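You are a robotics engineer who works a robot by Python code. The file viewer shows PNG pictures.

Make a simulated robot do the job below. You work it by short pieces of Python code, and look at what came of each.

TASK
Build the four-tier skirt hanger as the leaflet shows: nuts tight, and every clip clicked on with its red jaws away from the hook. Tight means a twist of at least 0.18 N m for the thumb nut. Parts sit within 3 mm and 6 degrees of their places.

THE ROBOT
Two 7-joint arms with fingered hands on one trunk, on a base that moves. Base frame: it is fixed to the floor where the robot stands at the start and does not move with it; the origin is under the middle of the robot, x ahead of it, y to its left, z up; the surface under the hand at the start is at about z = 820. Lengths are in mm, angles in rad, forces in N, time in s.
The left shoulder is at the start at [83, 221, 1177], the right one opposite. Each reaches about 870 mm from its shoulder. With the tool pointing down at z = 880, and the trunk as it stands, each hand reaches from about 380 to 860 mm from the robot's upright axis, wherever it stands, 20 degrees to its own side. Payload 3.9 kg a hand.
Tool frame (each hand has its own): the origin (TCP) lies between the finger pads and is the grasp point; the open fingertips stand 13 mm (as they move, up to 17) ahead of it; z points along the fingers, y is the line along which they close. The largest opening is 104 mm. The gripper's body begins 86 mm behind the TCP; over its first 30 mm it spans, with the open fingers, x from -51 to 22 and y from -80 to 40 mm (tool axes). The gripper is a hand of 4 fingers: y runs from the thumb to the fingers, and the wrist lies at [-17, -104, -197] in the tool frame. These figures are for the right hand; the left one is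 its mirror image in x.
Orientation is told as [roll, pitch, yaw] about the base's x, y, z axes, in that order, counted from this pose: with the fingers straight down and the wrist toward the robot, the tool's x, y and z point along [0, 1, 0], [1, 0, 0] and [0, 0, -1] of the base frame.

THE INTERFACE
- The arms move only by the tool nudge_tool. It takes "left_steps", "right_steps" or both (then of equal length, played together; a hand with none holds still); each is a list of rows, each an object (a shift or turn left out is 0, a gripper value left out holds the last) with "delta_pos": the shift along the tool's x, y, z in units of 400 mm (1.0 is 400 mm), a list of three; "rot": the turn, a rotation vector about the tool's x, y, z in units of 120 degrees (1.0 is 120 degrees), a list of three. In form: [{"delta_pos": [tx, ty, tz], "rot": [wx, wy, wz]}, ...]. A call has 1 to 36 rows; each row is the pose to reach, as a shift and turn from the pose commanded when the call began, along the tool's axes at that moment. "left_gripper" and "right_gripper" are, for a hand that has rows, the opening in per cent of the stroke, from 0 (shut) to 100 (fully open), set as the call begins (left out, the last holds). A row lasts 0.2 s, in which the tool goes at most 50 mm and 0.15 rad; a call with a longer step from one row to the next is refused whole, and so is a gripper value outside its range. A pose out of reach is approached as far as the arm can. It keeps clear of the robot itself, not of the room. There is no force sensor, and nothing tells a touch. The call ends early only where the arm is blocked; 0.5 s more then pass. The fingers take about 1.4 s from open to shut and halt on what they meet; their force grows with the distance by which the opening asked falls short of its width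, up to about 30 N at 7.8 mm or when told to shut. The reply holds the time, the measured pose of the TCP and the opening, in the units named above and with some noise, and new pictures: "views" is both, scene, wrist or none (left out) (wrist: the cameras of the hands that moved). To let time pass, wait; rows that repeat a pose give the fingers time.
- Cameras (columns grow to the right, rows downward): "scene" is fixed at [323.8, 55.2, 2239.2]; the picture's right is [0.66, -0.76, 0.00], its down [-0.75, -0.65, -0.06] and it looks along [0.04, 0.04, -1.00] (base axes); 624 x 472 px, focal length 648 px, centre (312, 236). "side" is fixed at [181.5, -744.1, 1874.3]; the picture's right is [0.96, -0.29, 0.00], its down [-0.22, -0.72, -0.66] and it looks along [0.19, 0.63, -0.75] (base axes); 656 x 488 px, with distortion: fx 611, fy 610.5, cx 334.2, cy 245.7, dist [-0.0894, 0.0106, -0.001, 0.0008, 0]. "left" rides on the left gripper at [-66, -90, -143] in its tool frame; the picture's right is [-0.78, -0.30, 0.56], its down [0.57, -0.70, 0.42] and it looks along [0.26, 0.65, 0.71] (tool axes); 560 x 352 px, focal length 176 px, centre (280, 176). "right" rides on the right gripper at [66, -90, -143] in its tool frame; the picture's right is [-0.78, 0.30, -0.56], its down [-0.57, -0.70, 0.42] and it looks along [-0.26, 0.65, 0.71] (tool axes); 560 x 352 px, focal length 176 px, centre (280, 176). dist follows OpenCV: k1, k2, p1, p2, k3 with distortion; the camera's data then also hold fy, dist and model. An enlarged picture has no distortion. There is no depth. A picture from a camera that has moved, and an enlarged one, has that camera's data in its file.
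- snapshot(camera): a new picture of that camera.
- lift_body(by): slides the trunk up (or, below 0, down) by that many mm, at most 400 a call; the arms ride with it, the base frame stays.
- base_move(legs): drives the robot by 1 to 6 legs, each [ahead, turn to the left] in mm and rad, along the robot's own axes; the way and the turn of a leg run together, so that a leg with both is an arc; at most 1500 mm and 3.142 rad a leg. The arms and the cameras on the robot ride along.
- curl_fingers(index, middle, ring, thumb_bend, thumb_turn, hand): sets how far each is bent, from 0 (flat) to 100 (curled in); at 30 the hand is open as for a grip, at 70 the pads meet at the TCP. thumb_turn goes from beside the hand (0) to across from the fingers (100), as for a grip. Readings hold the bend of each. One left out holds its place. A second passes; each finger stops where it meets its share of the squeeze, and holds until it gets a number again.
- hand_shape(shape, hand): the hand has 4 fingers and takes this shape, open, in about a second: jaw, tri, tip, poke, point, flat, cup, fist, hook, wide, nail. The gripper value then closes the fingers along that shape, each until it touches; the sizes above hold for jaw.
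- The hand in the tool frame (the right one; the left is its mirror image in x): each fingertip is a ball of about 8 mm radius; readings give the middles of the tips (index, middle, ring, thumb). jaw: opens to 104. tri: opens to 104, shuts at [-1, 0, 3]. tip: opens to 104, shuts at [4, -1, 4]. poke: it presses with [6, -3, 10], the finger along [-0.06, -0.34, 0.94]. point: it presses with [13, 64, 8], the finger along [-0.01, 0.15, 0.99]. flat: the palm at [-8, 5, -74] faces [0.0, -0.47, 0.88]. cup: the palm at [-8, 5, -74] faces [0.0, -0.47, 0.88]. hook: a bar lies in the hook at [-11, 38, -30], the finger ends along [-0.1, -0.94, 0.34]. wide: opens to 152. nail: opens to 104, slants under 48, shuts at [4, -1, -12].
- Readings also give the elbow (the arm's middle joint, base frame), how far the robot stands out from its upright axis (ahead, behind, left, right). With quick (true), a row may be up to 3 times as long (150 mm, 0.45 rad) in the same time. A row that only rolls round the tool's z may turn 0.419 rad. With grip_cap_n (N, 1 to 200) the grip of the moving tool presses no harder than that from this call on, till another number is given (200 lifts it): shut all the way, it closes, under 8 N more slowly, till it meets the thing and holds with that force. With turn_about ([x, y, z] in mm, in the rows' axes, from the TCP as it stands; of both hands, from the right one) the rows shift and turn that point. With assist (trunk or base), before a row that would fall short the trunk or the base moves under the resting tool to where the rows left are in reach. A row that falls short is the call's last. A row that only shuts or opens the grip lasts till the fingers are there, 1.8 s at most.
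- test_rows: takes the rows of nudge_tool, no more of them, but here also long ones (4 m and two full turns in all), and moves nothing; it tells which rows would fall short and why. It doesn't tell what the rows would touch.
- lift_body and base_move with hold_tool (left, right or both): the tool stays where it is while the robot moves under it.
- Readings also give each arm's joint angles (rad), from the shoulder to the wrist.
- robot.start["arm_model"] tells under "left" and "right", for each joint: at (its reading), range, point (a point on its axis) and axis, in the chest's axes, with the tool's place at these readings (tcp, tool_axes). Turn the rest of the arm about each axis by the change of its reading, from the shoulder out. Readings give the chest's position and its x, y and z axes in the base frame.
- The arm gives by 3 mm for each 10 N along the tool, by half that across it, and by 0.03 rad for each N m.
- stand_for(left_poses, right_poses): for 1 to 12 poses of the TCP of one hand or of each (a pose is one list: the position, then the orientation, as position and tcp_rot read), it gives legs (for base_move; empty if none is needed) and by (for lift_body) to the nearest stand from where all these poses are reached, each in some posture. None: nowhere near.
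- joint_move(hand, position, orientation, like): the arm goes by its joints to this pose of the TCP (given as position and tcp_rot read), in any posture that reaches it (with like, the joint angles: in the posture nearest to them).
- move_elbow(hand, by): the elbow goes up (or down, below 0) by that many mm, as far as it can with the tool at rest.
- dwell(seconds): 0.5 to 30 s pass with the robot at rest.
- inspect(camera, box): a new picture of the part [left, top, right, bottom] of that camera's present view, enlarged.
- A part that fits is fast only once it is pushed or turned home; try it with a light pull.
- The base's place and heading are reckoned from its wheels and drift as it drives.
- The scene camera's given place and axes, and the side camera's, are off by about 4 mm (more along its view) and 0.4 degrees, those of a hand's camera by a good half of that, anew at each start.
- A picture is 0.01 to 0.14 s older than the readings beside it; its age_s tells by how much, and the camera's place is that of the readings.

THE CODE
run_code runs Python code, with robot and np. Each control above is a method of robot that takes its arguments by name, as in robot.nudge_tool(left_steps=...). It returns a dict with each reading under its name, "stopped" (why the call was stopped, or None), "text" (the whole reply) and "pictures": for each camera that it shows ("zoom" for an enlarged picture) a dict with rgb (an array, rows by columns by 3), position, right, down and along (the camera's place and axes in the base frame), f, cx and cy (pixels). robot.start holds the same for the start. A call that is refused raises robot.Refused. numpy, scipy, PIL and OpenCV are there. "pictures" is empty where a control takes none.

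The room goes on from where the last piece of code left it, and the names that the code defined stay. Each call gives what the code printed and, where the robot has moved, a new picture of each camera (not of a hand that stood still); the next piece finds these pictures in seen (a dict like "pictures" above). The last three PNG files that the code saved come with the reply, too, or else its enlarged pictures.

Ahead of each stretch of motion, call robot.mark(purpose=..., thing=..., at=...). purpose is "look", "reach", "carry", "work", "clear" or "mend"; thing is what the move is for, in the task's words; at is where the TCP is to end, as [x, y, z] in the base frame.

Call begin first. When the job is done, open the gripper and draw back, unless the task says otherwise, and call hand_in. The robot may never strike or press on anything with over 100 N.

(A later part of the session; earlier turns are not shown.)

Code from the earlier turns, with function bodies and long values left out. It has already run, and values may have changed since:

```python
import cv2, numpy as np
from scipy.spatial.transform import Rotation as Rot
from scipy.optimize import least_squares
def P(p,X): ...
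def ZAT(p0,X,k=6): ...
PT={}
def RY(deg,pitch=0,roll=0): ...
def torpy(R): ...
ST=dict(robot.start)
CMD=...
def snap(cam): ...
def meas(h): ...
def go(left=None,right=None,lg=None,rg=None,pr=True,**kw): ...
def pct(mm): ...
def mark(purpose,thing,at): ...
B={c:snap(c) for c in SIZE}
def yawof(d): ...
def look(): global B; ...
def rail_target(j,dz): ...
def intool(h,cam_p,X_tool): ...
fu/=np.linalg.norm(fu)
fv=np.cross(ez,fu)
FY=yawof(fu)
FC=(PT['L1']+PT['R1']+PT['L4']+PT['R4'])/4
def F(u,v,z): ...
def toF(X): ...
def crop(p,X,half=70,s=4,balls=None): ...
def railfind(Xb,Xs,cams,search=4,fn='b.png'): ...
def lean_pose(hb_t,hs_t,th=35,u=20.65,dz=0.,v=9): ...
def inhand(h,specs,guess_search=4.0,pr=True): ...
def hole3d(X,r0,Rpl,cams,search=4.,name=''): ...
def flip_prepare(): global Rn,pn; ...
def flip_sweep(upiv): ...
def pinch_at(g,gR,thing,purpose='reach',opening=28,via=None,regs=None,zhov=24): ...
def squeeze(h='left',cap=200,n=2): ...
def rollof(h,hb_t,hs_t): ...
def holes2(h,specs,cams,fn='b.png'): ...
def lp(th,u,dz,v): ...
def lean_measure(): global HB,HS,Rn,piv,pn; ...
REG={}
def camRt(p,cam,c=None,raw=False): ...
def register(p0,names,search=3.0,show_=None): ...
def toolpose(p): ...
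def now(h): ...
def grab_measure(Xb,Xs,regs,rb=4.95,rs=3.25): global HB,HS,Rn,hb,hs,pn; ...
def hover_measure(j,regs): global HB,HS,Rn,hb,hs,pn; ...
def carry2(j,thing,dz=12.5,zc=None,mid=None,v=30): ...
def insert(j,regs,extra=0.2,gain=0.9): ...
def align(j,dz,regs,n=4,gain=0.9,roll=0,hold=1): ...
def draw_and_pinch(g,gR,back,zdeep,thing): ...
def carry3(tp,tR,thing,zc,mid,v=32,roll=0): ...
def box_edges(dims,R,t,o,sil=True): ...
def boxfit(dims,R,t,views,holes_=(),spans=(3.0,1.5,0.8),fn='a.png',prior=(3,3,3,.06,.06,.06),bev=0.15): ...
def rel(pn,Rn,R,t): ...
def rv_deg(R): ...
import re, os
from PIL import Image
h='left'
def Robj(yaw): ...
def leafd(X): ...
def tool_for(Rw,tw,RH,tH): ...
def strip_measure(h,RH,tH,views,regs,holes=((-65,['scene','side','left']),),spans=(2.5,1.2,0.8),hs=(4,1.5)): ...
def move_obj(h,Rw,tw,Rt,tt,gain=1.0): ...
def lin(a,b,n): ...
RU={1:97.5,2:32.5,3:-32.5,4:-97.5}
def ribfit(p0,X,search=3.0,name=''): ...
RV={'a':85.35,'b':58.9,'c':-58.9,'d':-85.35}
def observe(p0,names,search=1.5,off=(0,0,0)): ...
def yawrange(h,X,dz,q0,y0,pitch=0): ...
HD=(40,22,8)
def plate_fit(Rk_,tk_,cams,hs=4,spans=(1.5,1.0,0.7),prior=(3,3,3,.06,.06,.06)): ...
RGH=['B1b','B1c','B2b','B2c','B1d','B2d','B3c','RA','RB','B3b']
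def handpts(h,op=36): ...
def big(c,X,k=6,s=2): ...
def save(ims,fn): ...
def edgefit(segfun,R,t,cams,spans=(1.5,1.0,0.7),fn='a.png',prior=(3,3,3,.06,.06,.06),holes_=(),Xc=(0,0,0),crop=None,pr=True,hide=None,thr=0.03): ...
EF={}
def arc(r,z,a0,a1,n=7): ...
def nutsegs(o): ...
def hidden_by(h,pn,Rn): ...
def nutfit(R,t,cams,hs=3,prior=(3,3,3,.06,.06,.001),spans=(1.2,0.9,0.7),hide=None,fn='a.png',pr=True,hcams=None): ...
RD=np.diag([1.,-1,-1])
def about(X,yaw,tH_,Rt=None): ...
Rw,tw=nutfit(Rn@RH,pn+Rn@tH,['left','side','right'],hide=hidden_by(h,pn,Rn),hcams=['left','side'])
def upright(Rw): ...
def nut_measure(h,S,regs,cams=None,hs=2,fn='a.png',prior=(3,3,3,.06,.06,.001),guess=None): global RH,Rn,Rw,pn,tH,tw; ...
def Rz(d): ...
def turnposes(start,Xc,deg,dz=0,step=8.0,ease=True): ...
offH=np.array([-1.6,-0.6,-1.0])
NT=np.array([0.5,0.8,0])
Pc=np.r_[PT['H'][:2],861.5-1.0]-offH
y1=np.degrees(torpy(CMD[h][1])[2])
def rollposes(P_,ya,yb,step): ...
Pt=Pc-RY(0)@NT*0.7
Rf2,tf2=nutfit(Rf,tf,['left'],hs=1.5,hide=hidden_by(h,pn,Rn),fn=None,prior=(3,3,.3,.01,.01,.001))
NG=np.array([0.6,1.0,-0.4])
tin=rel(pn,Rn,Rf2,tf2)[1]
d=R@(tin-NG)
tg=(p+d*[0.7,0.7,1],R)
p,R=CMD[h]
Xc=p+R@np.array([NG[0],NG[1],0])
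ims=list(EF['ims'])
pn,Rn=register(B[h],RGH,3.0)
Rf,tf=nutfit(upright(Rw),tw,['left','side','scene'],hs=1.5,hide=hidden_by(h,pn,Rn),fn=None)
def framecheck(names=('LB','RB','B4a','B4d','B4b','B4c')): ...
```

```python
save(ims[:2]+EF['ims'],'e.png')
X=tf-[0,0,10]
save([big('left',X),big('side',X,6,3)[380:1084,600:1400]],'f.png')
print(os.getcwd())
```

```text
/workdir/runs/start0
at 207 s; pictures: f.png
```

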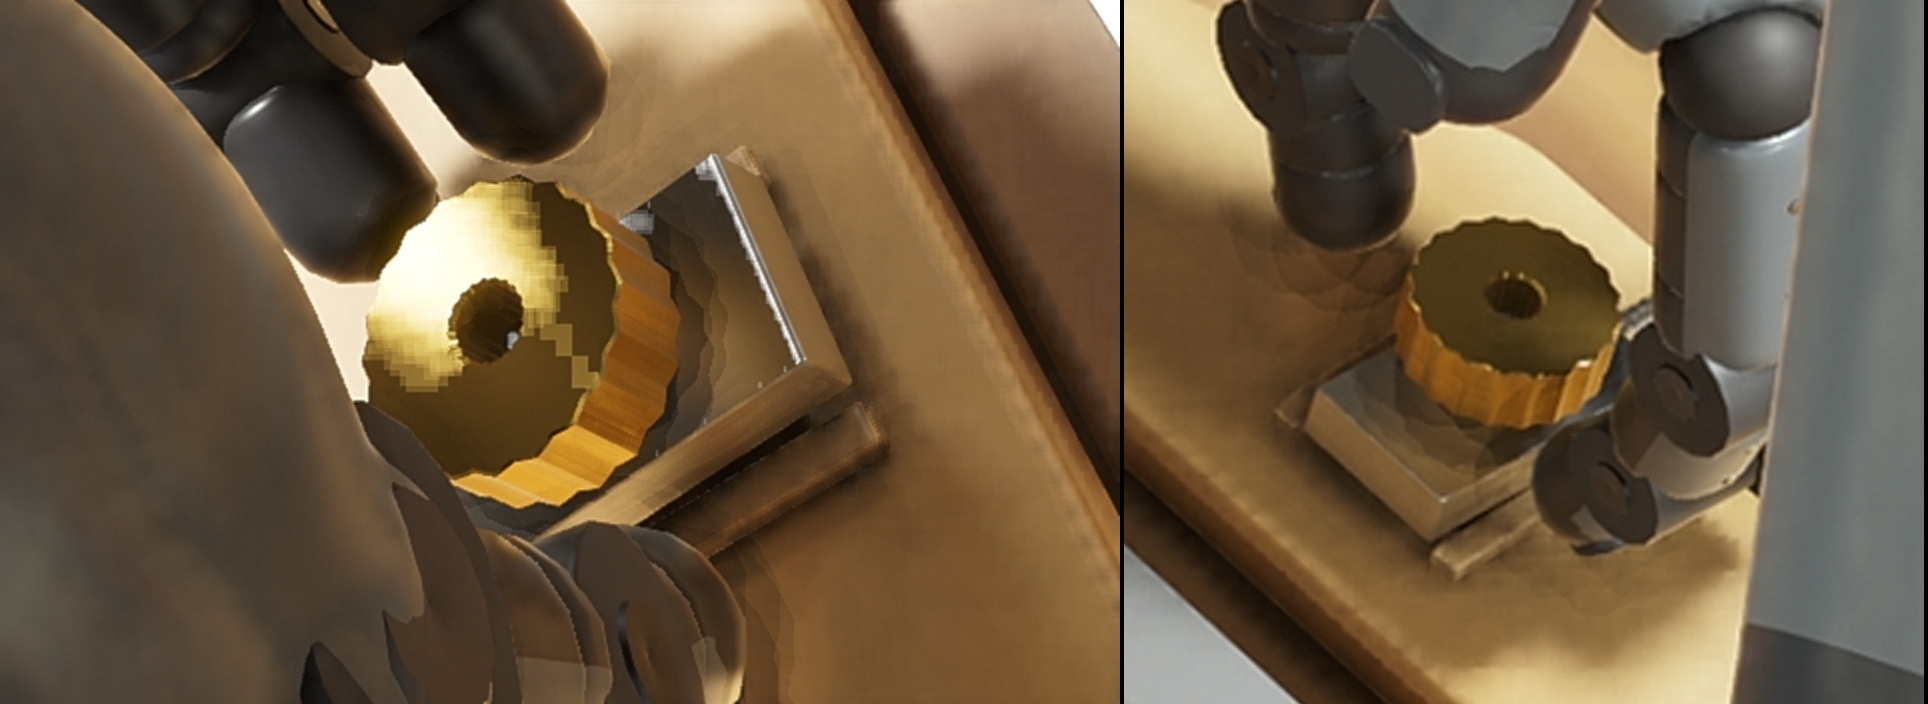

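```python
FPTS=['B%d%s'%(j,k) for j in RU for k in RV]+['LA','LB','RA','RB','H']+['%s%d'%(s,j) for s in 'LR' for j in range(1,5)]
FREE=['LA','LB','RA','RB']      # studs whose tips can still be seen
def refit_frame(cams=('scene','side'),search=3.0,pr=True,names=None):
    global FC,FY,fu,fv
    names=names or [n for n in FPTS if n[0]=='B']+FREE
    os_=[o for c in cams for o in observe(B[c],names,search)]
    A=np.array([PT[o['name']][:2] for o in os_]); Y=np.array([o['Y'][:2] for o in os_]); c=np.array(FC[:2],float)
    def T(x,A): return (A-c)@Rz(x[2])[:2,:2].T+c+x[:2]
    s=least_squares(lambda x:(T(x,A)-Y).ravel()/.15,np.r_[np.median(Y-A,0),0],loss='cauchy',f_scale=1.5); x=s.x; e=np.linalg.norm(T(x,A)-Y,axis=1)
    for n in FPTS: PT[n]=np.r_[T(x,PT[n][:2]),PT[n][2]]
    FC=np.array(FC,float); FC[:2]=c+x[:2]; FY+=x[2]; fu=Rz(x[2])@fu; fv=Rz(x[2])@fv
    if pr: print(' frame moved',x.round(2),'inliers %d/%d'%((e<.5).sum(),len(e)),'now',FC[:2].round(1),round(FY,2))
    return x
print(FC,fu,toF(PT['H'])); refit_frame(); print(toF(PT['H']),PT['H'],tf)
def strokeposes(Pa,Pb,ya,yb,step,ease=True):
    n=int(np.ceil(abs(yb-ya)/step-1e-6)); s=np.arange(1,n+1)/n
    return [(Pa+(Pb-Pa)*a,RY(ya+(yb-ya)*a)) for a in s]
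Pa=np.r_[PT['H'][:2]+[1.7,-1.2],tf[2]+0.3]; Pb=np.r_[PT['H'][:2]+[-0.5,1.3],tf[2]-0.2]
try: go(left=strokeposes(CMD[h][0],Pa,-70,58,16))
except robot.Refused as e: print('refused',e)
```

```text
[601.85 -79.91 832.77] [0.95 0.32 0.  ] [159.71   0.09 852.25]
 frame moved [-1.7  -0.09  0.12] inliers 35/37 now [600.2 -80. ] 18.6
[159.71   0.09 852.25] [751.5  -28.97 852.25] [751.69 -29.18 857.95]
t=209.8 left [752.2 -31.2 857.5] rpy [ 0.06  0.17 57.93] | meas-cmd [-1.   -1.03 -0.75] mrad [-2.01  2.44 -1.29] | open 34.9
at 210 s; pictures: scene, left, side, 2377_zoom.png, 2378_zoom.png, 2379_zoom.png
```

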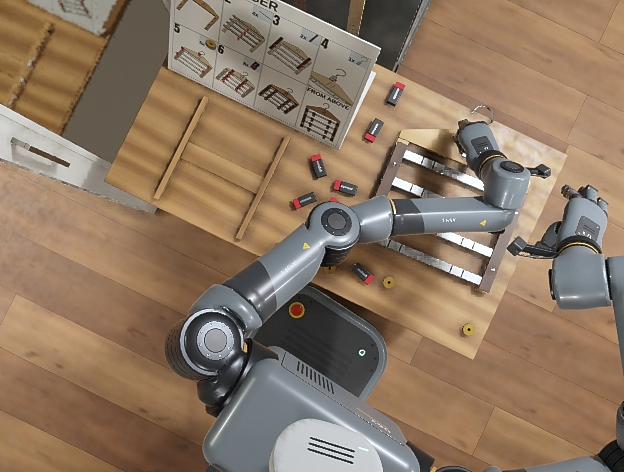

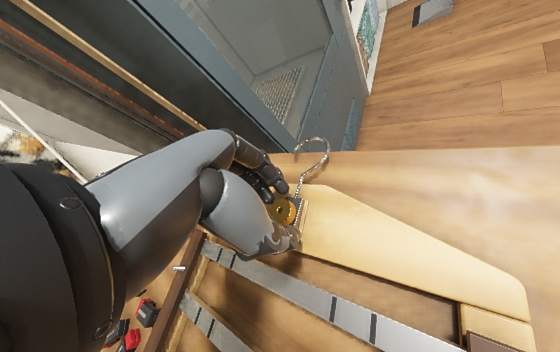

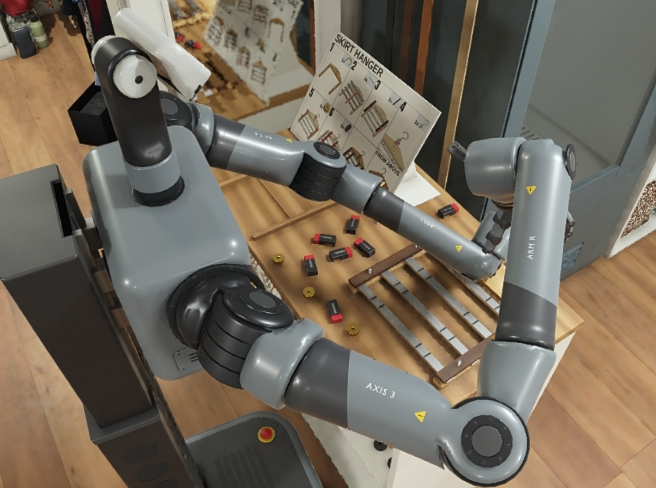

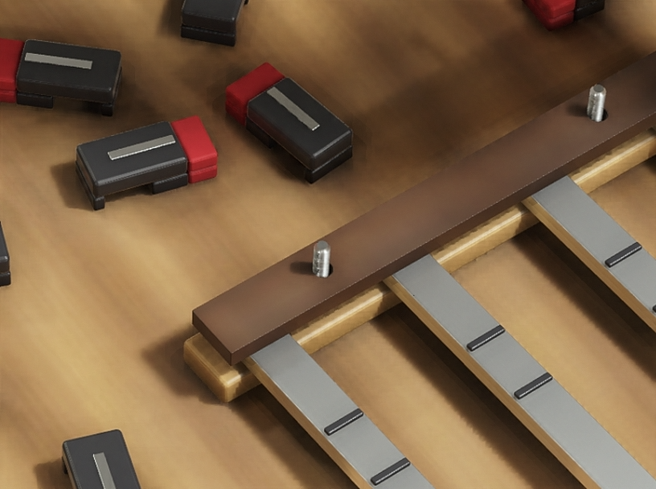

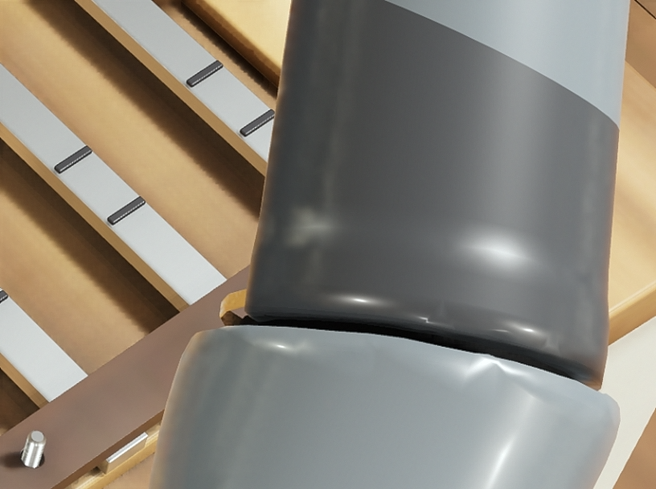

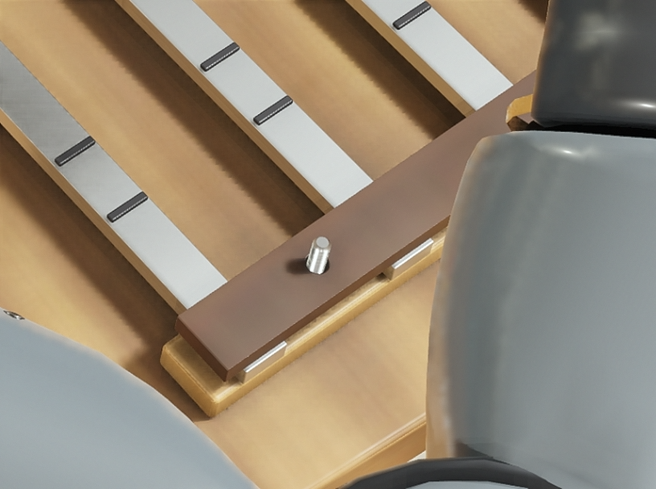

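```python
def inhand_free(h,S,z):
    global pn,Rn
    B[h]=snap(h); REG.pop(h,None); pn,Rn=toolpose(B[h])
    R_,t_=nutfit(RD,np.r_[PT[S][:2],z],[h],hs=3.5,hide=hidden_by(h,pn,Rn),fn=None,prior=(3,3,.3,.01,.01,.001),pr=False); return rel(pn,Rn,R_,t_)[1]
def freenut(h,S,z,regs,cams,fn=None):
    global pn,Rn
    look(); refit_frame(); pn,Rn=register(B[h],regs,3.0)
    R_,t_=nutfit(RD,np.r_[PT[S][:2],z],cams,hs=1.5,hide=hidden_by(h,pn,Rn),fn=fn); print('free nut z %.2f'%t_[2],'off axis',(t_-PT[S])[:2],'tilt',np.degrees(R_[:2,2]),'in hand',rel(pn,Rn,R_,t_)[1]); return R_,t_
print('in hand before',inhand_free(h,'H',tf[2]))
go(left=[CMD[h]],lg=0,grip_cap_n=15); print(ST['left_fingertips'])
go(left=strokeposes(Pa,Pb-[0,0,0.8],58,-70,12)); print(ST['left_fingertips'])
go(left=[CMD[h]]*1,lg=pct(34))
Rf,tf=freenut(h,'H',tf[2]-0.4,RGH,['left','side','scene'],'a.png')
```

```text
in hand before [1.6  0.44 0.46]
t=211.3 left [752.2 -31.2 857.2] rpy [ 0.11  0.23 57.81] | meas-cmd [-1.   -1.03 -1.05] mrad [-2.33  3.82 -3.29] | open 18.6
[[-7.7, 15.9, 4.2], [10.4, 15.4, 3.7], [30.0, -6.9, -58.6], [-0.2, -17.7, 2.7]]
t=213.9 left [749.1 -28.8 857.1] rpy [  0.     0.17 -70.13] | meas-cmd [-1.9  -1.13  0.15] mrad [ 2.82  1.02 -2.27] | open 18.5
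[[-7.7, 15.9, 4.2], [10.4, 15.4, 3.7], [29.2, -4.5, -64.6], [0.6, -17.8, 1.6]]
t=215.4 left [748.3 -26.7 856.4] rpy [  0.     0.17 -70.13] | meas-cmd [-2.7   0.97 -0.55] mrad [ 2.82  1.02 -2.27] | open 34.7
 frame moved [0.17 0.33 0.09] inliers 35/39 now [600.3 -79.7] 18.69
 reg [ 0.98 -2.39 -0.39] [ 0.85  0.84 -1.26] res [0.13 0.15 0.26 0.87]
 edgefit: 102 edges, inliers [36, 37, 26], rms 0.19
free nut z 857.59 off axis [-0.02 -0.25] tilt [-1.56 -0.84] in hand [ 1.75  1.73 -1.35]
at 215 s; pictures: scene, left, side, a.png
```

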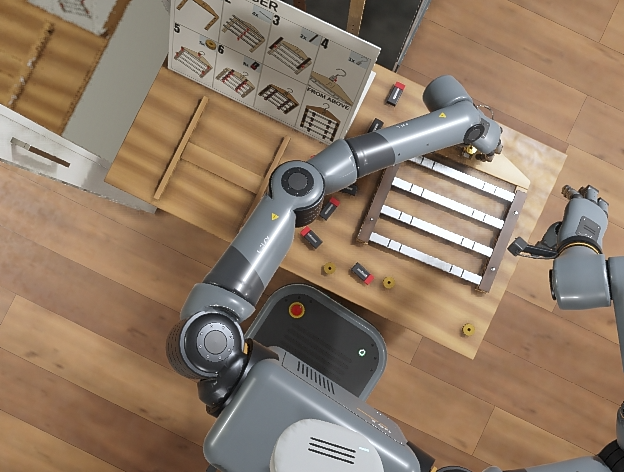

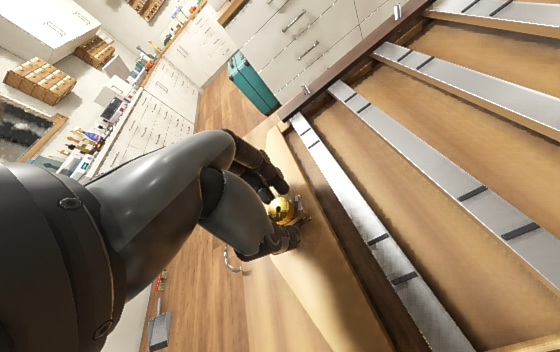

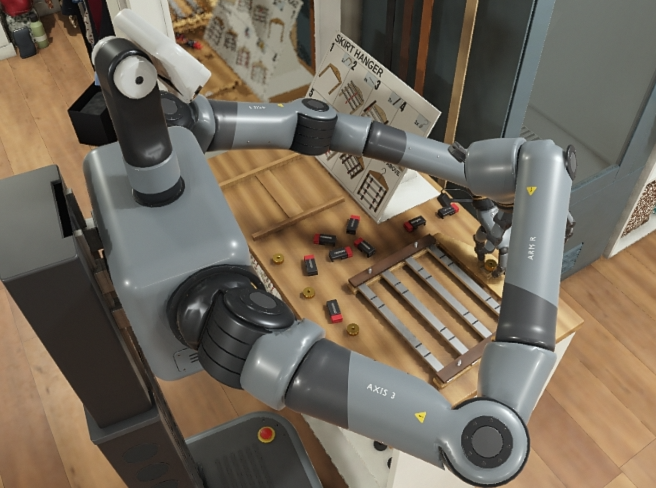

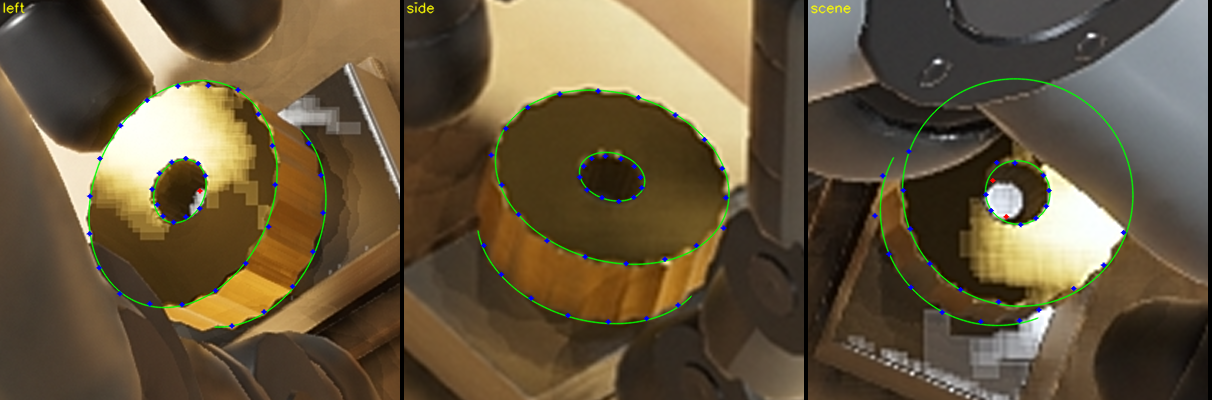

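```python
def easeposes(Pa,Pb,ya,yb,step,lead):
    sg=np.sign(yb-ya); L=abs(yb-ya); a=list(lead); n=int(np.ceil((L-a[-1]-step*0.5)/step-1e-6)); a+=list(np.linspace(a[-1],L-step*0.5,n+1)[1:])+[L]
    return [(Pa+(Pb-Pa)*s/L,RY(ya+sg*s)) for s in a]
def G(h,poses,mm=None,**kw):
    a={h:poses}
    if mm is not None: a['lg' if h=='left' else 'rg']=pct(mm)
    return go(**a,**kw)
def curyaw(h): return float(np.degrees(np.arctan2(CMD[h][1][1,1],CMD[h][1][0,1])))
def back(h,Pa,ya,yb,opened=False): G(h,easeposes(CMD[h][0],Pa,yb,ya,17,(6,) if opened else (0.7,4)),34,pr=False)
def turn(h,Pb,ya,yb,cap=9,step=12): G(h,easeposes(CMD[h][0],Pb,ya,yb,step,(0.3,1,6)),0,grip_cap_n=cap,pr=False)
def nutz(h,S,z,cams=('side','scene'),fn=None,fr=True):
    look()
    x=refit_frame(pr=False) if fr else np.zeros(3)
    pn,Rn=now(h)
    R_,t_=nutfit(RD,np.r_[PT[S][:2],z],list(cams),hs=0,hide=hidden_by(h,pn,Rn),fn=fn,prior=(.15,.15,2,.01,.01,.001),pr=False)
    ft=np.array(ST[h+'_fingertips']); pm,Rm=meas(h)
    print('t=%.0f z %.2f'%(ST['time'],t_[2]),EF['n'],'frame',x.round(2),'tips',ft[[0,1,3]].round(1).tolist(),'op',ST[h+'_opening'],'yaw err %.1f mrad'%(Rot.from_matrix(Rm@CMD[h][1].T).as_rotvec()[2]*1000),'m-c',(pm-CMD[h][0]).round(1)); return t_[2],x
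zn=tf[2]; HC=PT['H'][:2].copy(); opened=True
for k in range(5):
    zc=max(zn-0.5,855.0)+0.8
    back(h,np.r_[HC+[1.2,-0.6],zc],58,-70,opened); opened=False
    turn(h,np.r_[HC+[0.5,0.6],zc-0.35],58,-70)
    zn,x=nutz(h,'H',zn-0.35,fn='a.png')
    if abs(x[2])>1 or np.hypot(*x[:2])>3: break
```

```text
t=221 z 856.78 [32, 30] frame [-0.11 -0.06 -0.  ] tips [[-7.8, 16.1, 5.6], [10.9, 14.6, 2.7], [0.5, -19.0, 3.0]] op 16.1 yaw err -1.3 mrad m-c [-1.3  0.1 -2.1]
t=227 z 856.69 [32, 26] frame [-0.04 -0.03 -0.01] tips [[-7.8, 15.9, 5.7], [11.1, 14.7, 4.3], [0.5, -18.8, 3.2]] op 14.8 yaw err 0.7 mrad m-c [-1.7 -0.4 -1.5]
t=233 z 856.31 [31, 28] frame [-0.56 -0.09 -0.01] tips [[-8.3, 15.5, 3.2], [11.3, 12.9, 2.6], [-0.4, -17.8, 1.8]] op 17.3 yaw err -5.3 mrad m-c [-0.4  0.5 -2.2]
t=239 z 856.08 [32, 28] frame [1.85 0.79 0.17] tips [[-8.7, 16.5, 4.3], [11.1, 16.0, 4.2], [0.8, -18.3, 2.3]] op 18.6 yaw err -6.3 mrad m-c [-1.5  1.  -0.2]
t=245 z 855.61 [34, 27] frame [-0.86 -1.61 -0.41] tips [[-7.9, 18.1, 3.7], [11.0, 15.6, 3.9], [0.3, -17.0, 1.8]] op 20.7 yaw err 0.7 mrad m-c [-1.4 -1.2 -2.3]
at 245 s; pictures: scene, left, side, a.png
```

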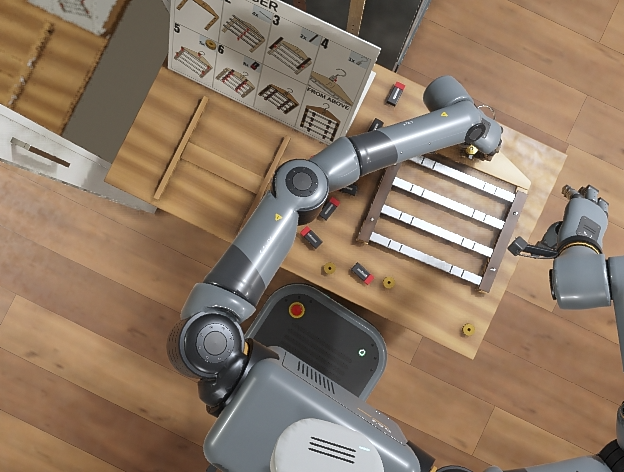

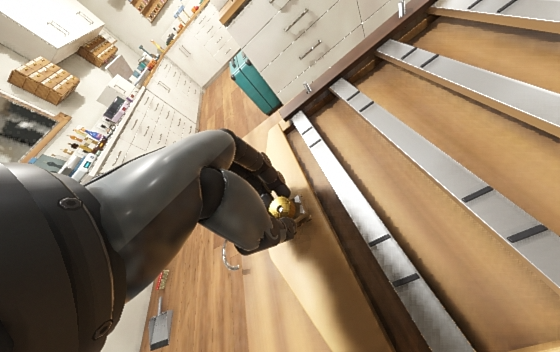

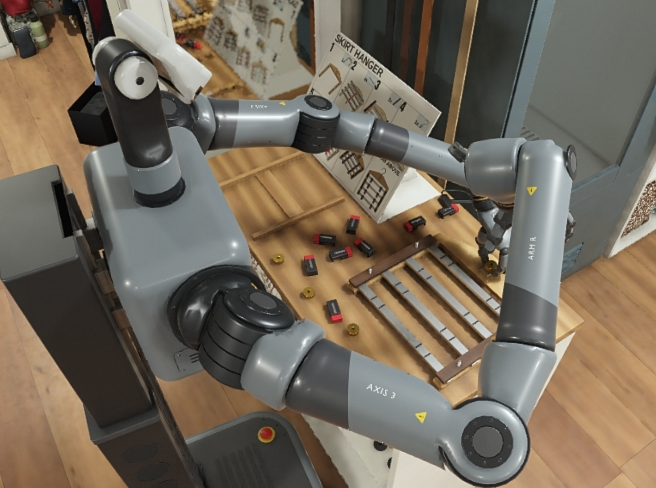

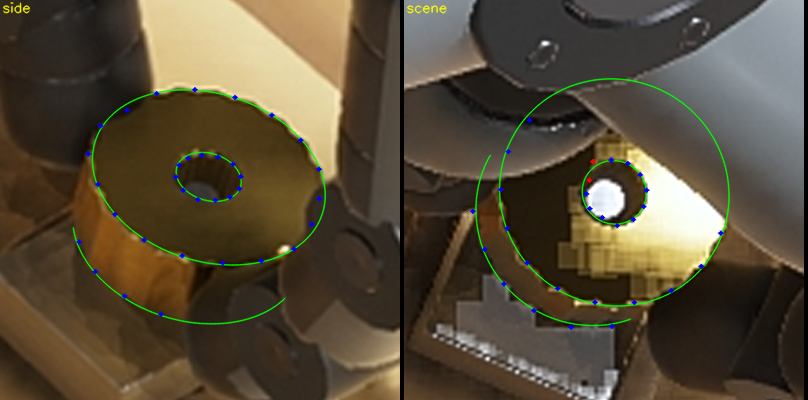

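```python
def boxsegs(dims,x0=-1e9,x1=1e9,bev=0.15,seg=4):
    L,W,T=dims[0]-bev,dims[1]-bev,dims[2]
    def f(o):
        out=[]; E=[]
        for y in(-W/2,W/2):
            E.append((np.array([-L/2,y,0]),np.array([L/2,y,0])))
            if o[1]*np.sign(y)>W/2: E.append((np.array([-L/2,y,T]),np.array([L/2,y,T])))
        for x in(-L/2,L/2):
            E.append((np.array([x,-W/2,0]),np.array([x,W/2,0])))
            if o[0]*np.sign(x)>L/2: E.append((np.array([x,-W/2,T]),np.array([x,W/2,T])))
        for a,b in E:
            n=max(1,int(np.linalg.norm(b-a)/seg))
            for k in range(n):
                X=a+(b-a)*((k+np.linspace(.15,.85,5))/n)[:,None]
                if x0<=X[2,0]<=x1: out.append((X,1.0))
        return out
    return f
def hookcheck(tilt,cams=('left','side','scene'),fn='a.png',z=None):
    pn,Rn=register(B[h],RGH,3.0) if 'left' in cams else now(h)
    R_=Robj(FY)@Rot.from_rotvec([0,np.radians(tilt),0]).as_matrix()
    R_,t_=edgefit(boxsegs(HD,-21,-8),R_,np.r_[PT['H'][:2],z or 840.8+20*np.sin(np.radians(abs(tilt)))*0.6],cams,spans=(1.5,1.0,.7),Xc=(-10,0,4),hide=hidden_by(h,pn,Rn),fn=fn,prior=(1,1,1,.01,.05,.03))
    print('plate',toF(t_),'near end',toF(t_+R_@[-20,0,0]),'yaw-FY %.2f'%(yawof(R_[:,0])-FY),'tilt',np.degrees(R_[2,:2]))
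hookcheck(-5)
```

```text
reg [ 1.22 -1.41 -1.73] [1.51 1.62 3.02] res [0.25 0.11 0.15]
 edgefit: 56 edges, inliers [14, 18, 19], rms 0.16
plate [160.63   0.05 841.22] near end [140.68   0.45 842.57] yaw-FY -1.16 tilt [-3.87  0.19]
at 245 s; pictures: a.png
```

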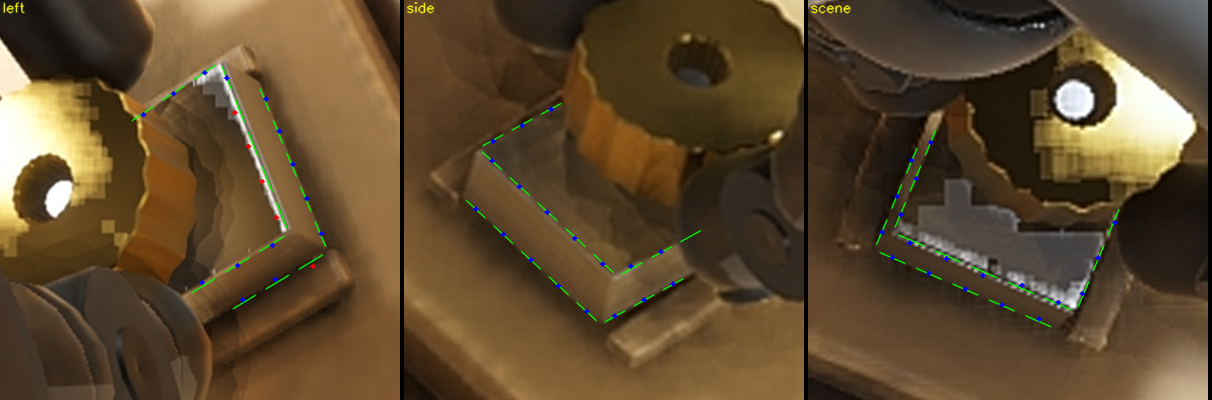

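```python
HC=(HC+PT['H'][:2])/2
for k in range(3):
    zc=max(zn-0.5,854.6)+1.2
    back(h,np.r_[HC+[1.2,-0.6],zc],58,-70)
    turn(h,np.r_[HC+[0.5,0.6],zc-0.2],58,-70)
    zn,x=nutz(h,'H',zn-0.35,fn='b.png')
    if abs(x[2])>1 or np.hypot(*x[:2])>3: break
hookcheck(-2)
```

```text
t=251 z 855.14 [33, 28] frame [-0.88 -0.32 -0.04] tips [[-8.1, 17.7, 4.4], [10.7, 15.5, 3.9], [-0.2, -19.1, 1.9]] op 18.1 yaw err 4.7 mrad m-c [-0.6 -0.4 -1.1]
t=258 z 854.97 [33, 29] frame [-0.15  0.64  0.18] tips [[-8.5, 15.8, 4.0], [11.0, 14.1, 3.1], [0.1, -20.4, 2.4]] op 17.7 yaw err -1.3 mrad m-c [-0.9 -1.6 -2.3]
t=264 z 854.58 [33, 24] frame [ 2.01  0.39 -0.22] tips [[-8.6, 17.9, 3.5], [11.0, 16.3, 3.0], [-0.6, -17.9, 3.7]] op 20.0 yaw err -3.3 mrad m-c [ 0.5 -0.  -2.4]
 reg [ 1.61 -0.32  1.23] [-0.33  0.82 -0.37] res [0.73 0.44 0.2 ]
 edgefit: 56 edges, inliers [11, 17, 18], rms 0.18
plate [159.96  -0.05 841.86] near end [139.97   0.27 842.23] yaw-FY -0.91 tilt [-1.04  0.13]
at 264 s; pictures: scene, side, b.png, a.png
```

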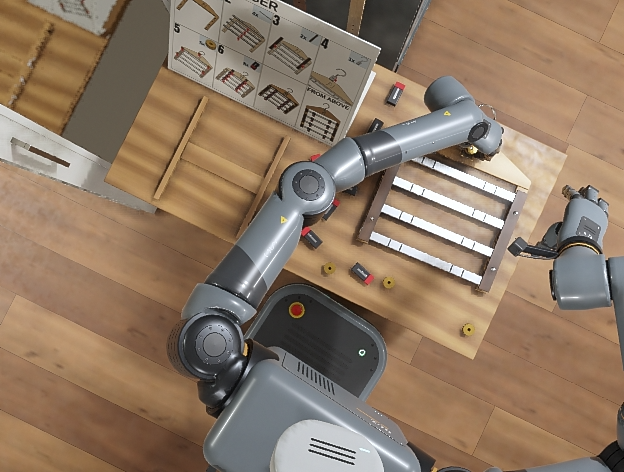

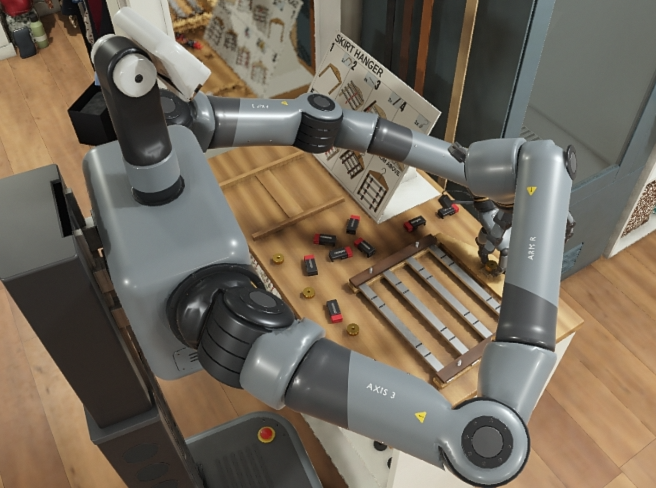

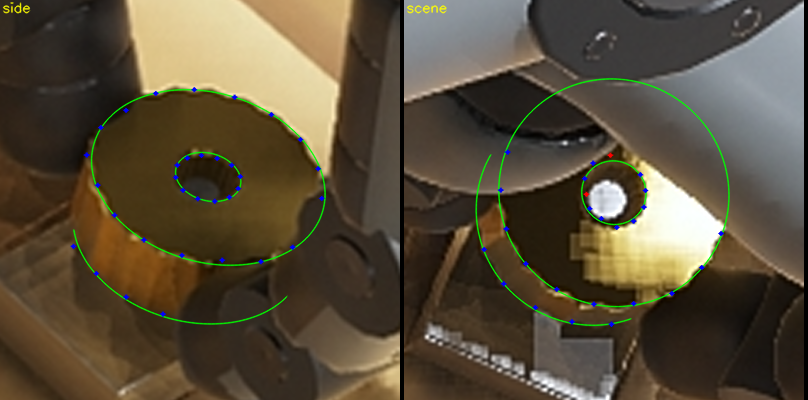

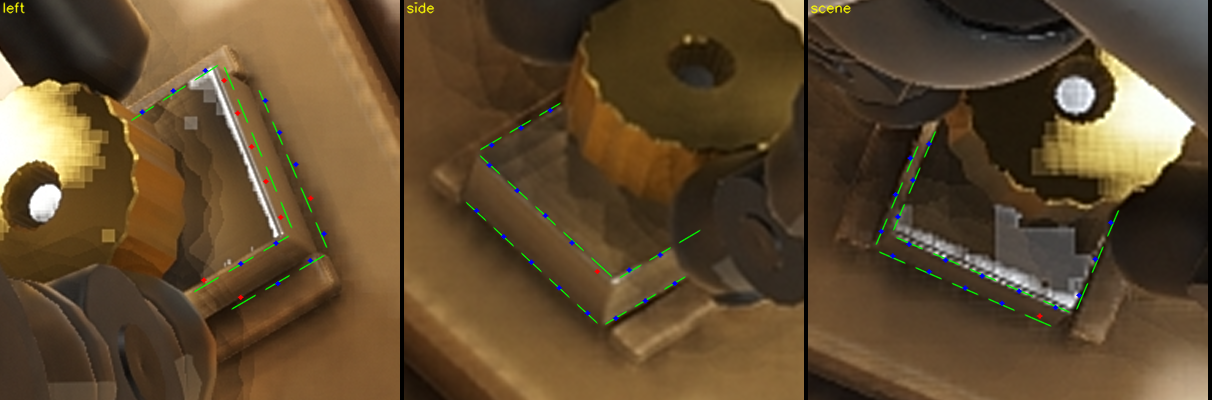

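```python
def quickframe(names=None):
    B['scene']=snap('scene'); return refit_frame(cams=('scene',),search=4.0,pr=False,names=names)
def tipinfo(h):
    ft=np.array(ST[h+'_fingertips']); pm,Rm=meas(h)
    return 'tips %s op %.1f yawerr %.1f'%(ft[[0,1,3]].round(1).tolist(),ST[h+'_opening'],Rot.from_matrix(Rm@CMD[h][1].T).as_rotvec()[2]*1000)
def turn_parts(h,Pb,ya,yb,n,cap,lim=0.7):
    Pa=CMD[h][0].copy(); ys=np.linspace(ya,yb,n+1)
    for i in range(n):
        Pi=Pa+(Pb-Pa)*(i+1)/n
        if i==0: G(h,easeposes(CMD[h][0],Pi,ys[i],ys[i+1],12,(0.3,1,6)),0,grip_cap_n=cap,pr=False)
        else: G(h,easeposes(CMD[h][0],Pi,ys[i],ys[i+1],12,(6,)),pr=False)
        x=quickframe(); print('  yaw %.0f frame'%ys[i+1],x.round(2),tipinfo(h))
        if x[2]<-lim: return False
    return True
for n in(2,4):
    zc=854.4+1.5
    back(h,np.r_[HC+[1.0,-0.6],zc],58,-70)
    ok=turn_parts(h,np.r_[HC+[0.3,0.6],zc],58,-70,n,9)
    if not ok: break
    zn,x=nutz(h,'H',zn-0.35,fn='b.png')
```

```text
yaw -6 frame [-1.86 -1.86 -0.44] tips [[-8.5, 18.3, 4.8], [11.5, 13.4, 2.9], [0.2, -19.1, 2.6]] op 19.2 yawerr -4.3
  yaw -70 frame [-2.26  0.4   0.36] tips [[-8.5, 18.3, 4.8], [11.5, 13.4, 2.9], [0.2, -19.1, 2.6]] op 18.9 yawerr 0.7
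t=271 z 854.37 [34, 31] frame [ 0.01  0.05 -0.  ] tips [[-8.5, 18.3, 4.8], [11.5, 13.4, 2.9], [0.2, -19.1, 2.6]] op 18.9 yaw err 0.7 mrad m-c [-1.2 -0.  -2.3]
  yaw 26 frame [-0.1   0.07  0.01] tips [[-7.9, 15.0, 4.4], [11.1, 13.8, 3.7], [0.3, -22.0, 1.4]] op 19.9 yawerr -6.8
  yaw -6 frame [-0.03  0.09  0.01] tips [[-7.7, 13.6, 3.6], [11.1, 13.2, 3.5], [-0.7, -20.6, 2.8]] op 17.5 yawerr -6.3
  yaw -38 frame [-0.04  1.53  0.39] tips [[-7.7, 13.6, 3.6], [11.5, 12.0, 2.7], [-0.7, -21.2, 2.9]] op 17.5 yawerr -2.8
  yaw -70 frame [1.72 1.14 0.11] tips [[-7.7, 13.6, 3.6], [11.2, 13.4, 4.0], [0.1, -21.0, 3.5]] op 16.4 yawerr -3.3
t=279 z 854.12 [32, 28] frame [-0.04  0.01  0.01] tips [[-7.7, 13.6, 3.6], [11.2, 13.4, 4.0], [0.1, -21.0, 3.5]] op 16.4 yaw err -3.3 mrad m-c [-1.4  0.7 -1.9]
at 279 s; pictures: scene, left, side, b.png
```

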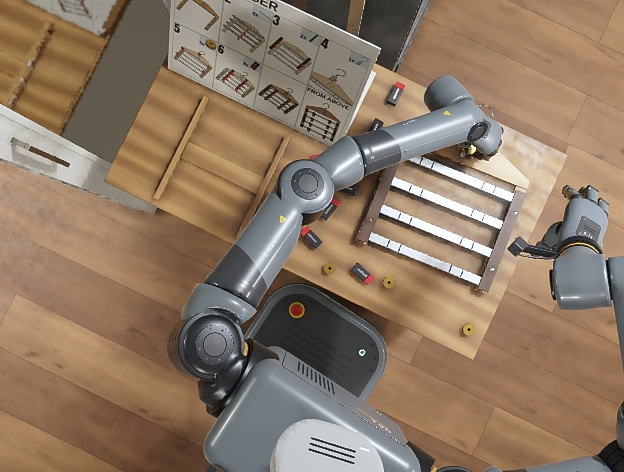

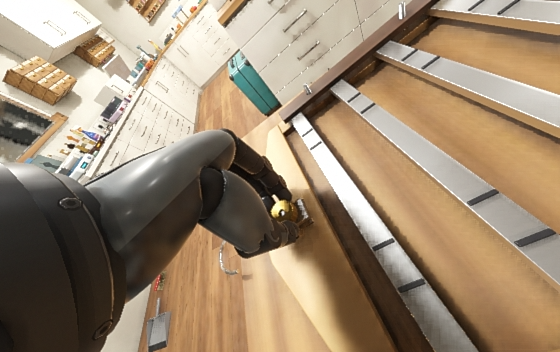

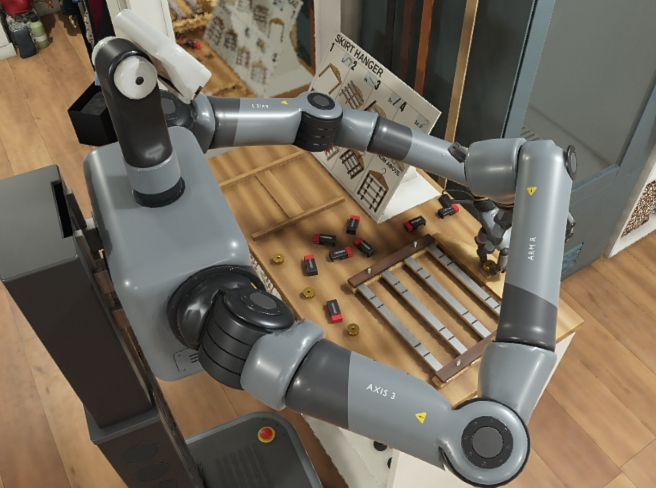

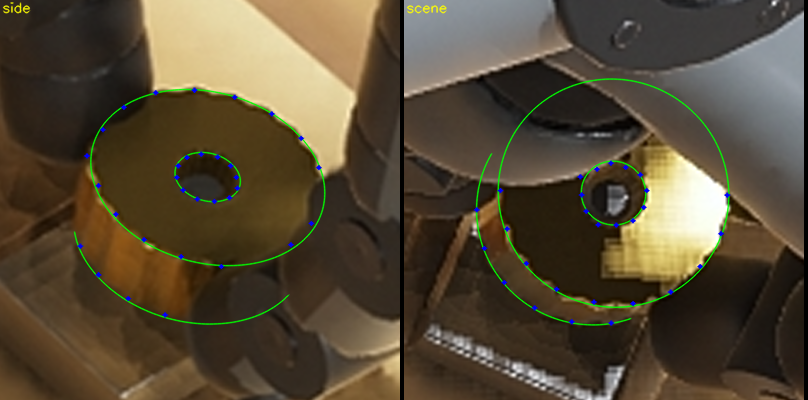

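```python
def knurl(c,X,hide=None,N=None,dz=0.0,r0=12.65):
    p=ZAT(B[c],X); im=np.sqrt(np.asarray(p['rgb']).astype(np.float32)); o=camRt(p,p['cam'])[1]
    a=np.radians(np.arange(0,360,1.0)); rr=np.arange(-0.9,0.91,0.1)+r0
    W=X+np.stack([rr[None]*np.cos(a)[:,None],rr[None]*np.sin(a)[:,None],np.zeros((360,len(rr)))-dz],-1); uv=(P(p,W)-.5).astype(np.float32)
    v=cv2.remap(im,uv[...,0],uv[...,1],1); ins=v[:,:2].mean(1); out=v[:,-2:].mean(1)
    from scipy.ndimage import gaussian_filter1d as gf
    ins=gf(ins,6,axis=0,mode='wrap'); out=gf(out,6,axis=0,mode='wrap'); d=ins-out; n2=(d*d).sum(1)
    cov=np.clip(((v-out[:,None])*d[:,None]).sum(2)/(n2[:,None]+1e-3),0,1).sum(1)*0.1; cov-=gf(cov,8,mode='wrap')
    w=np.clip(n2/4,0,1)
    if hide: w*=np.repeat([0 if hide(o,W[i+5,9]) else 1 for i in range(0,360,10)],10)
    az=np.arctan2(*(o-X)[1::-1]); w*=np.where(np.cos(a-az)>0.2,0.3,1)
    F_=lambda n:(cov*w*np.exp(1j*n*a)).sum()/w.sum()
    if N is None: return {n:round(abs(F_(n)),3) for n in range(14,27)}
    z=F_(N); return np.degrees(np.angle(z))/N%(360/N),abs(z)
look()
print(knurl('scene',np.r_[PT['N3'][:2],833.8]))
pn,Rn=now(h)
for c in('left','side','scene'): print(c,knurl(c,np.r_[PT['H'][:2],zn],hidden_by(h,pn,Rn)))
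```

```text
{14: np.float64(0.013), 15: np.float64(0.005), 16: np.float64(0.012), 17: np.float64(0.006), 18: np.float64(0.007), 19: np.float64(0.036), 20: np.float64(0.109), 21: np.float64(0.003), 22: np.float64(0.017), 23: np.float64(0.025), 24: np.float64(0.01), 25: np.float64(0.012), 26: np.float64(0.005)}
left {14: np.float64(0.05), 15: np.float64(0.05), 16: np.float64(0.078), 17: np.float64(0.048), 18: np.float64(0.023), 19: np.float64(0.036), 20: np.float64(0.048), 21: np.float64(0.089), 22: np.float64(0.075), 23: np.float64(0.039), 24: np.float64(0.025), 25: np.float64(0.062), 26: np.float64(0.037)}
side {14: np.float64(0.037), 15: np.float64(0.056), 16: np.float64(0.021), 17: np.float64(0.018), 18: np.float64(0.044), 19: np.float64(0.05), 20: np.float64(0.093), 21: np.float64(0.054), 22: np.float64(0.043), 23: np.float64(0.018), 24: np.float64(0.03), 25: np.float64(0.047), 26: np.float64(0.008)}
scene {14: np.float64(0.014), 15: np.float64(0.007), 16: np.float64(0.031), 17: np.float64(0.026), 18: np.float64(0.034), 19: np.float64(0.042), 20: np.float64(0.058), 21: np.float64(0.057), 22: np.float64(0.023), 23: np.float64(0.03), 24: np.float64(0.04), 25: np.float64(0.024), 26: np.float64(0.039)}
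at 279 s; pictures: 3099_zoom.png, 3100_zoom.png, 3101_zoom.png
```

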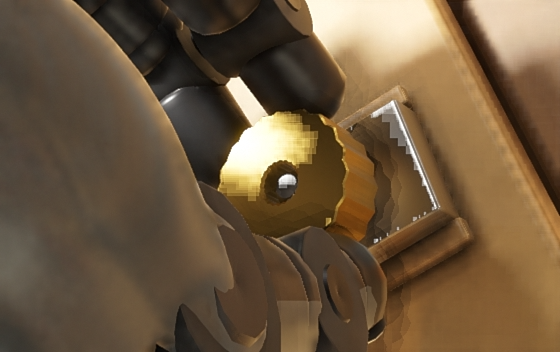

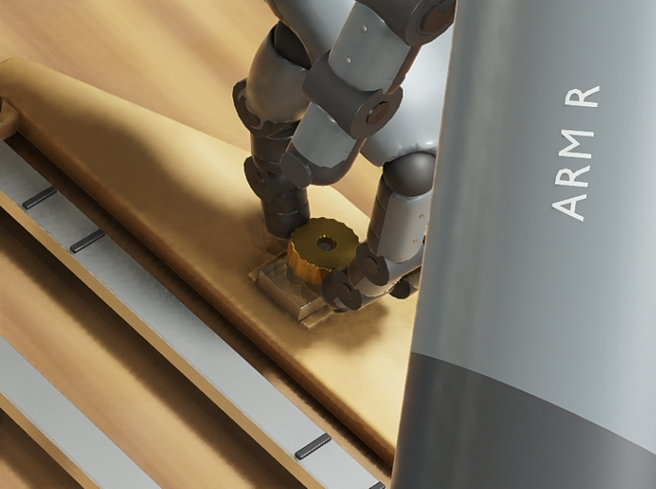

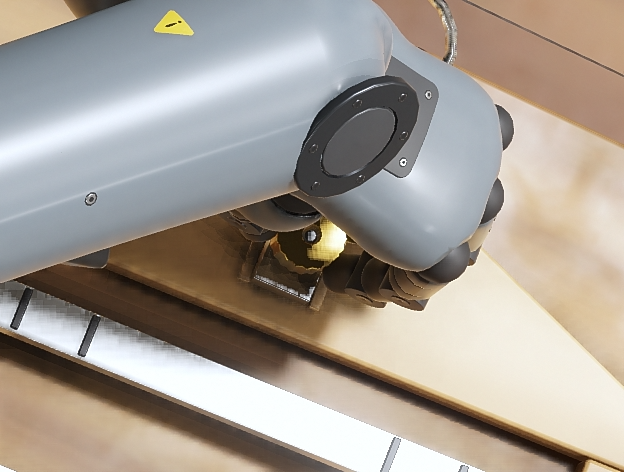

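```python
from scipy.ndimage import gaussian_filter1d as gf
def knurl2(c,X,hide=None,show_=False):
    R_,X=edgefit(nutsegs,RD,np.array(X,float),[c],spans=(2.5,1.2,.8),prior=(2,2,.3,.003,.003,.001),Xc=(0,0,4),hide=hide,fn=None,pr=False)
    p=ZAT(B[c],X); im=cv2.GaussianBlur(np.sqrt(np.asarray(p['rgb']).astype(np.float32)),(0,0),0.7); o=camRt(p,p['cam'])[1]
    a=np.radians(np.arange(0,360,1.0)); rr=np.arange(-1.0,1.01,0.05)+12.65; az=np.arctan2(*(o-X)[1::-1]); num=0;den=0; strips=[]
    for dz in(0,10):
        W=X+np.stack([rr[None]*np.cos(a)[:,None],rr[None]*np.sin(a)[:,None],np.zeros((360,len(rr)))-dz],-1); uv=(P(p,W)-.5).astype(np.float32)
        v=cv2.remap(im,uv[...,0],uv[...,1],1); g=np.linalg.norm(gf(gf(v,1.5,axis=1,order=1),1.0,axis=0,mode='wrap'),axis=2); g[:,:5]=0; g[:,-5:]=0
        g4=g**4; e=(g4*rr).sum(1)/(g4.sum(1)+1e-12); w=np.clip(g.max(1)/0.12,0,1); e=np.clip(e-gf(e,7,mode='wrap'),-.35,.35)
        if hide: w*=np.repeat([0 if hide(o,W[i+3,20]) else 1 for i in range(0,360,6)],6)
        if dz: w*=np.cos(a-az)>0.3
        num+=(e*w*np.exp(20j*a)).sum(); den+=w.sum(); strips.append(np.clip(v**2*(0.4+0.6*(w[:,None,None]>0)),0,255).astype(np.uint8).transpose(1,0,2))
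    z=num/den; EF['kn']=cv2.resize(np.vstack(strips),None,fx=4,fy=1.5)
    return round(float(np.degrees(np.angle(z))/20%18),1),round(float(abs(z)),3)
ims=[]
for c in('left','side','scene'): print(c,knurl2(c,np.r_[PT['H'][:2],zn],hidden_by(h,pn,Rn))); ims.append(EF['kn'])
Image.fromarray(np.vstack(ims)).save('a.png')
```

```text
left (14.1, 0.071)
side (15.6, 0.055)
scene (14.7, 0.079)
at 279 s; pictures: a.png
```

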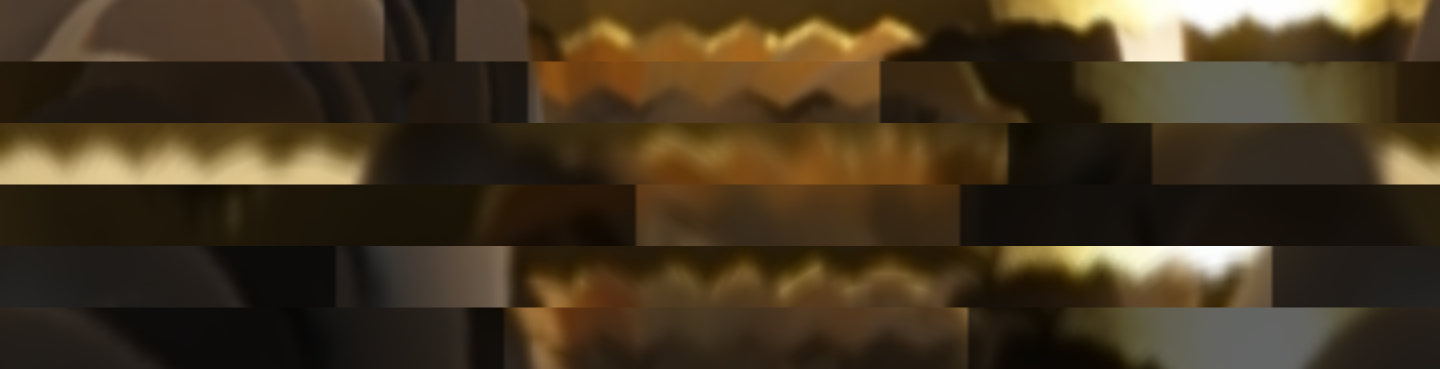

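```python
def phase(h,S,z):
    B[h]=snap(h); REG.pop(h,None); pn,Rn=toolpose(B[h]); return knurl2(h,np.r_[PT[S][:2],z],hidden_by(h,pn,Rn))
def tighten_parts(h,S,z,Pb,ys,cap,ph=None,lim=0.8,laglim=5,first=True):
    """turn through the yaws ys; after each part read the frame and the knurl; returns why it stopped"""
    Pa=CMD[h][0].copy(); ya=curyaw(h); y=ya; ph=ph or phase(h,S,z)
    for i,y2 in enumerate(ys):
        Pi=Pa+(Pb-Pa)*(y2-ya)/(ys[-1]-ya); L=abs(y2-y)
        if i==0 and first: G(h,easeposes(CMD[h][0],Pi,y,y2,min(10,L*.6),(0.2,0.6,min(4,L/3))),0,grip_cap_n=cap,pr=False)
        else: G(h,easeposes(CMD[h][0],Pi,y,y2,min(10,L*.6),(min(5,L/3),)),pr=False)
        x=quickframe(); p2=phase(h,S,z); lag=((p2[0]-ph[0]-x[2])-(y2-y)+3)%18-3
        print('  yaw %.0f frame'%y2,x.round(2),'knurl',p2,'lag %.1f'%lag,tipinfo(h)); y=y2; ph=p2
        if x[2]<-lim: return 'frame'
        if lag>laglim: return 'lag'
    return None
zc=854.2+1.5
back(h,np.r_[HC+[1.0,-0.6],zc],58,-70)
print(tighten_parts(h,'H',854.0,np.r_[HC+[0.3,0.6],zc],[33,8,-17,-42,-67],15))
```

```text
yaw 33 frame [ 0.   -0.01 -0.01] knurl (14.4, 0.064) lag 6.7 tips [[-8.6, 14.6, 4.2], [11.5, 17.4, 4.3], [-0.2, -17.8, 1.6]] op 17.4 yawerr 1.0
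lag
at 284 s; pictures: scene, left, side, 3133_zoom.png, 3135_zoom.png, 3136_zoom.png
```

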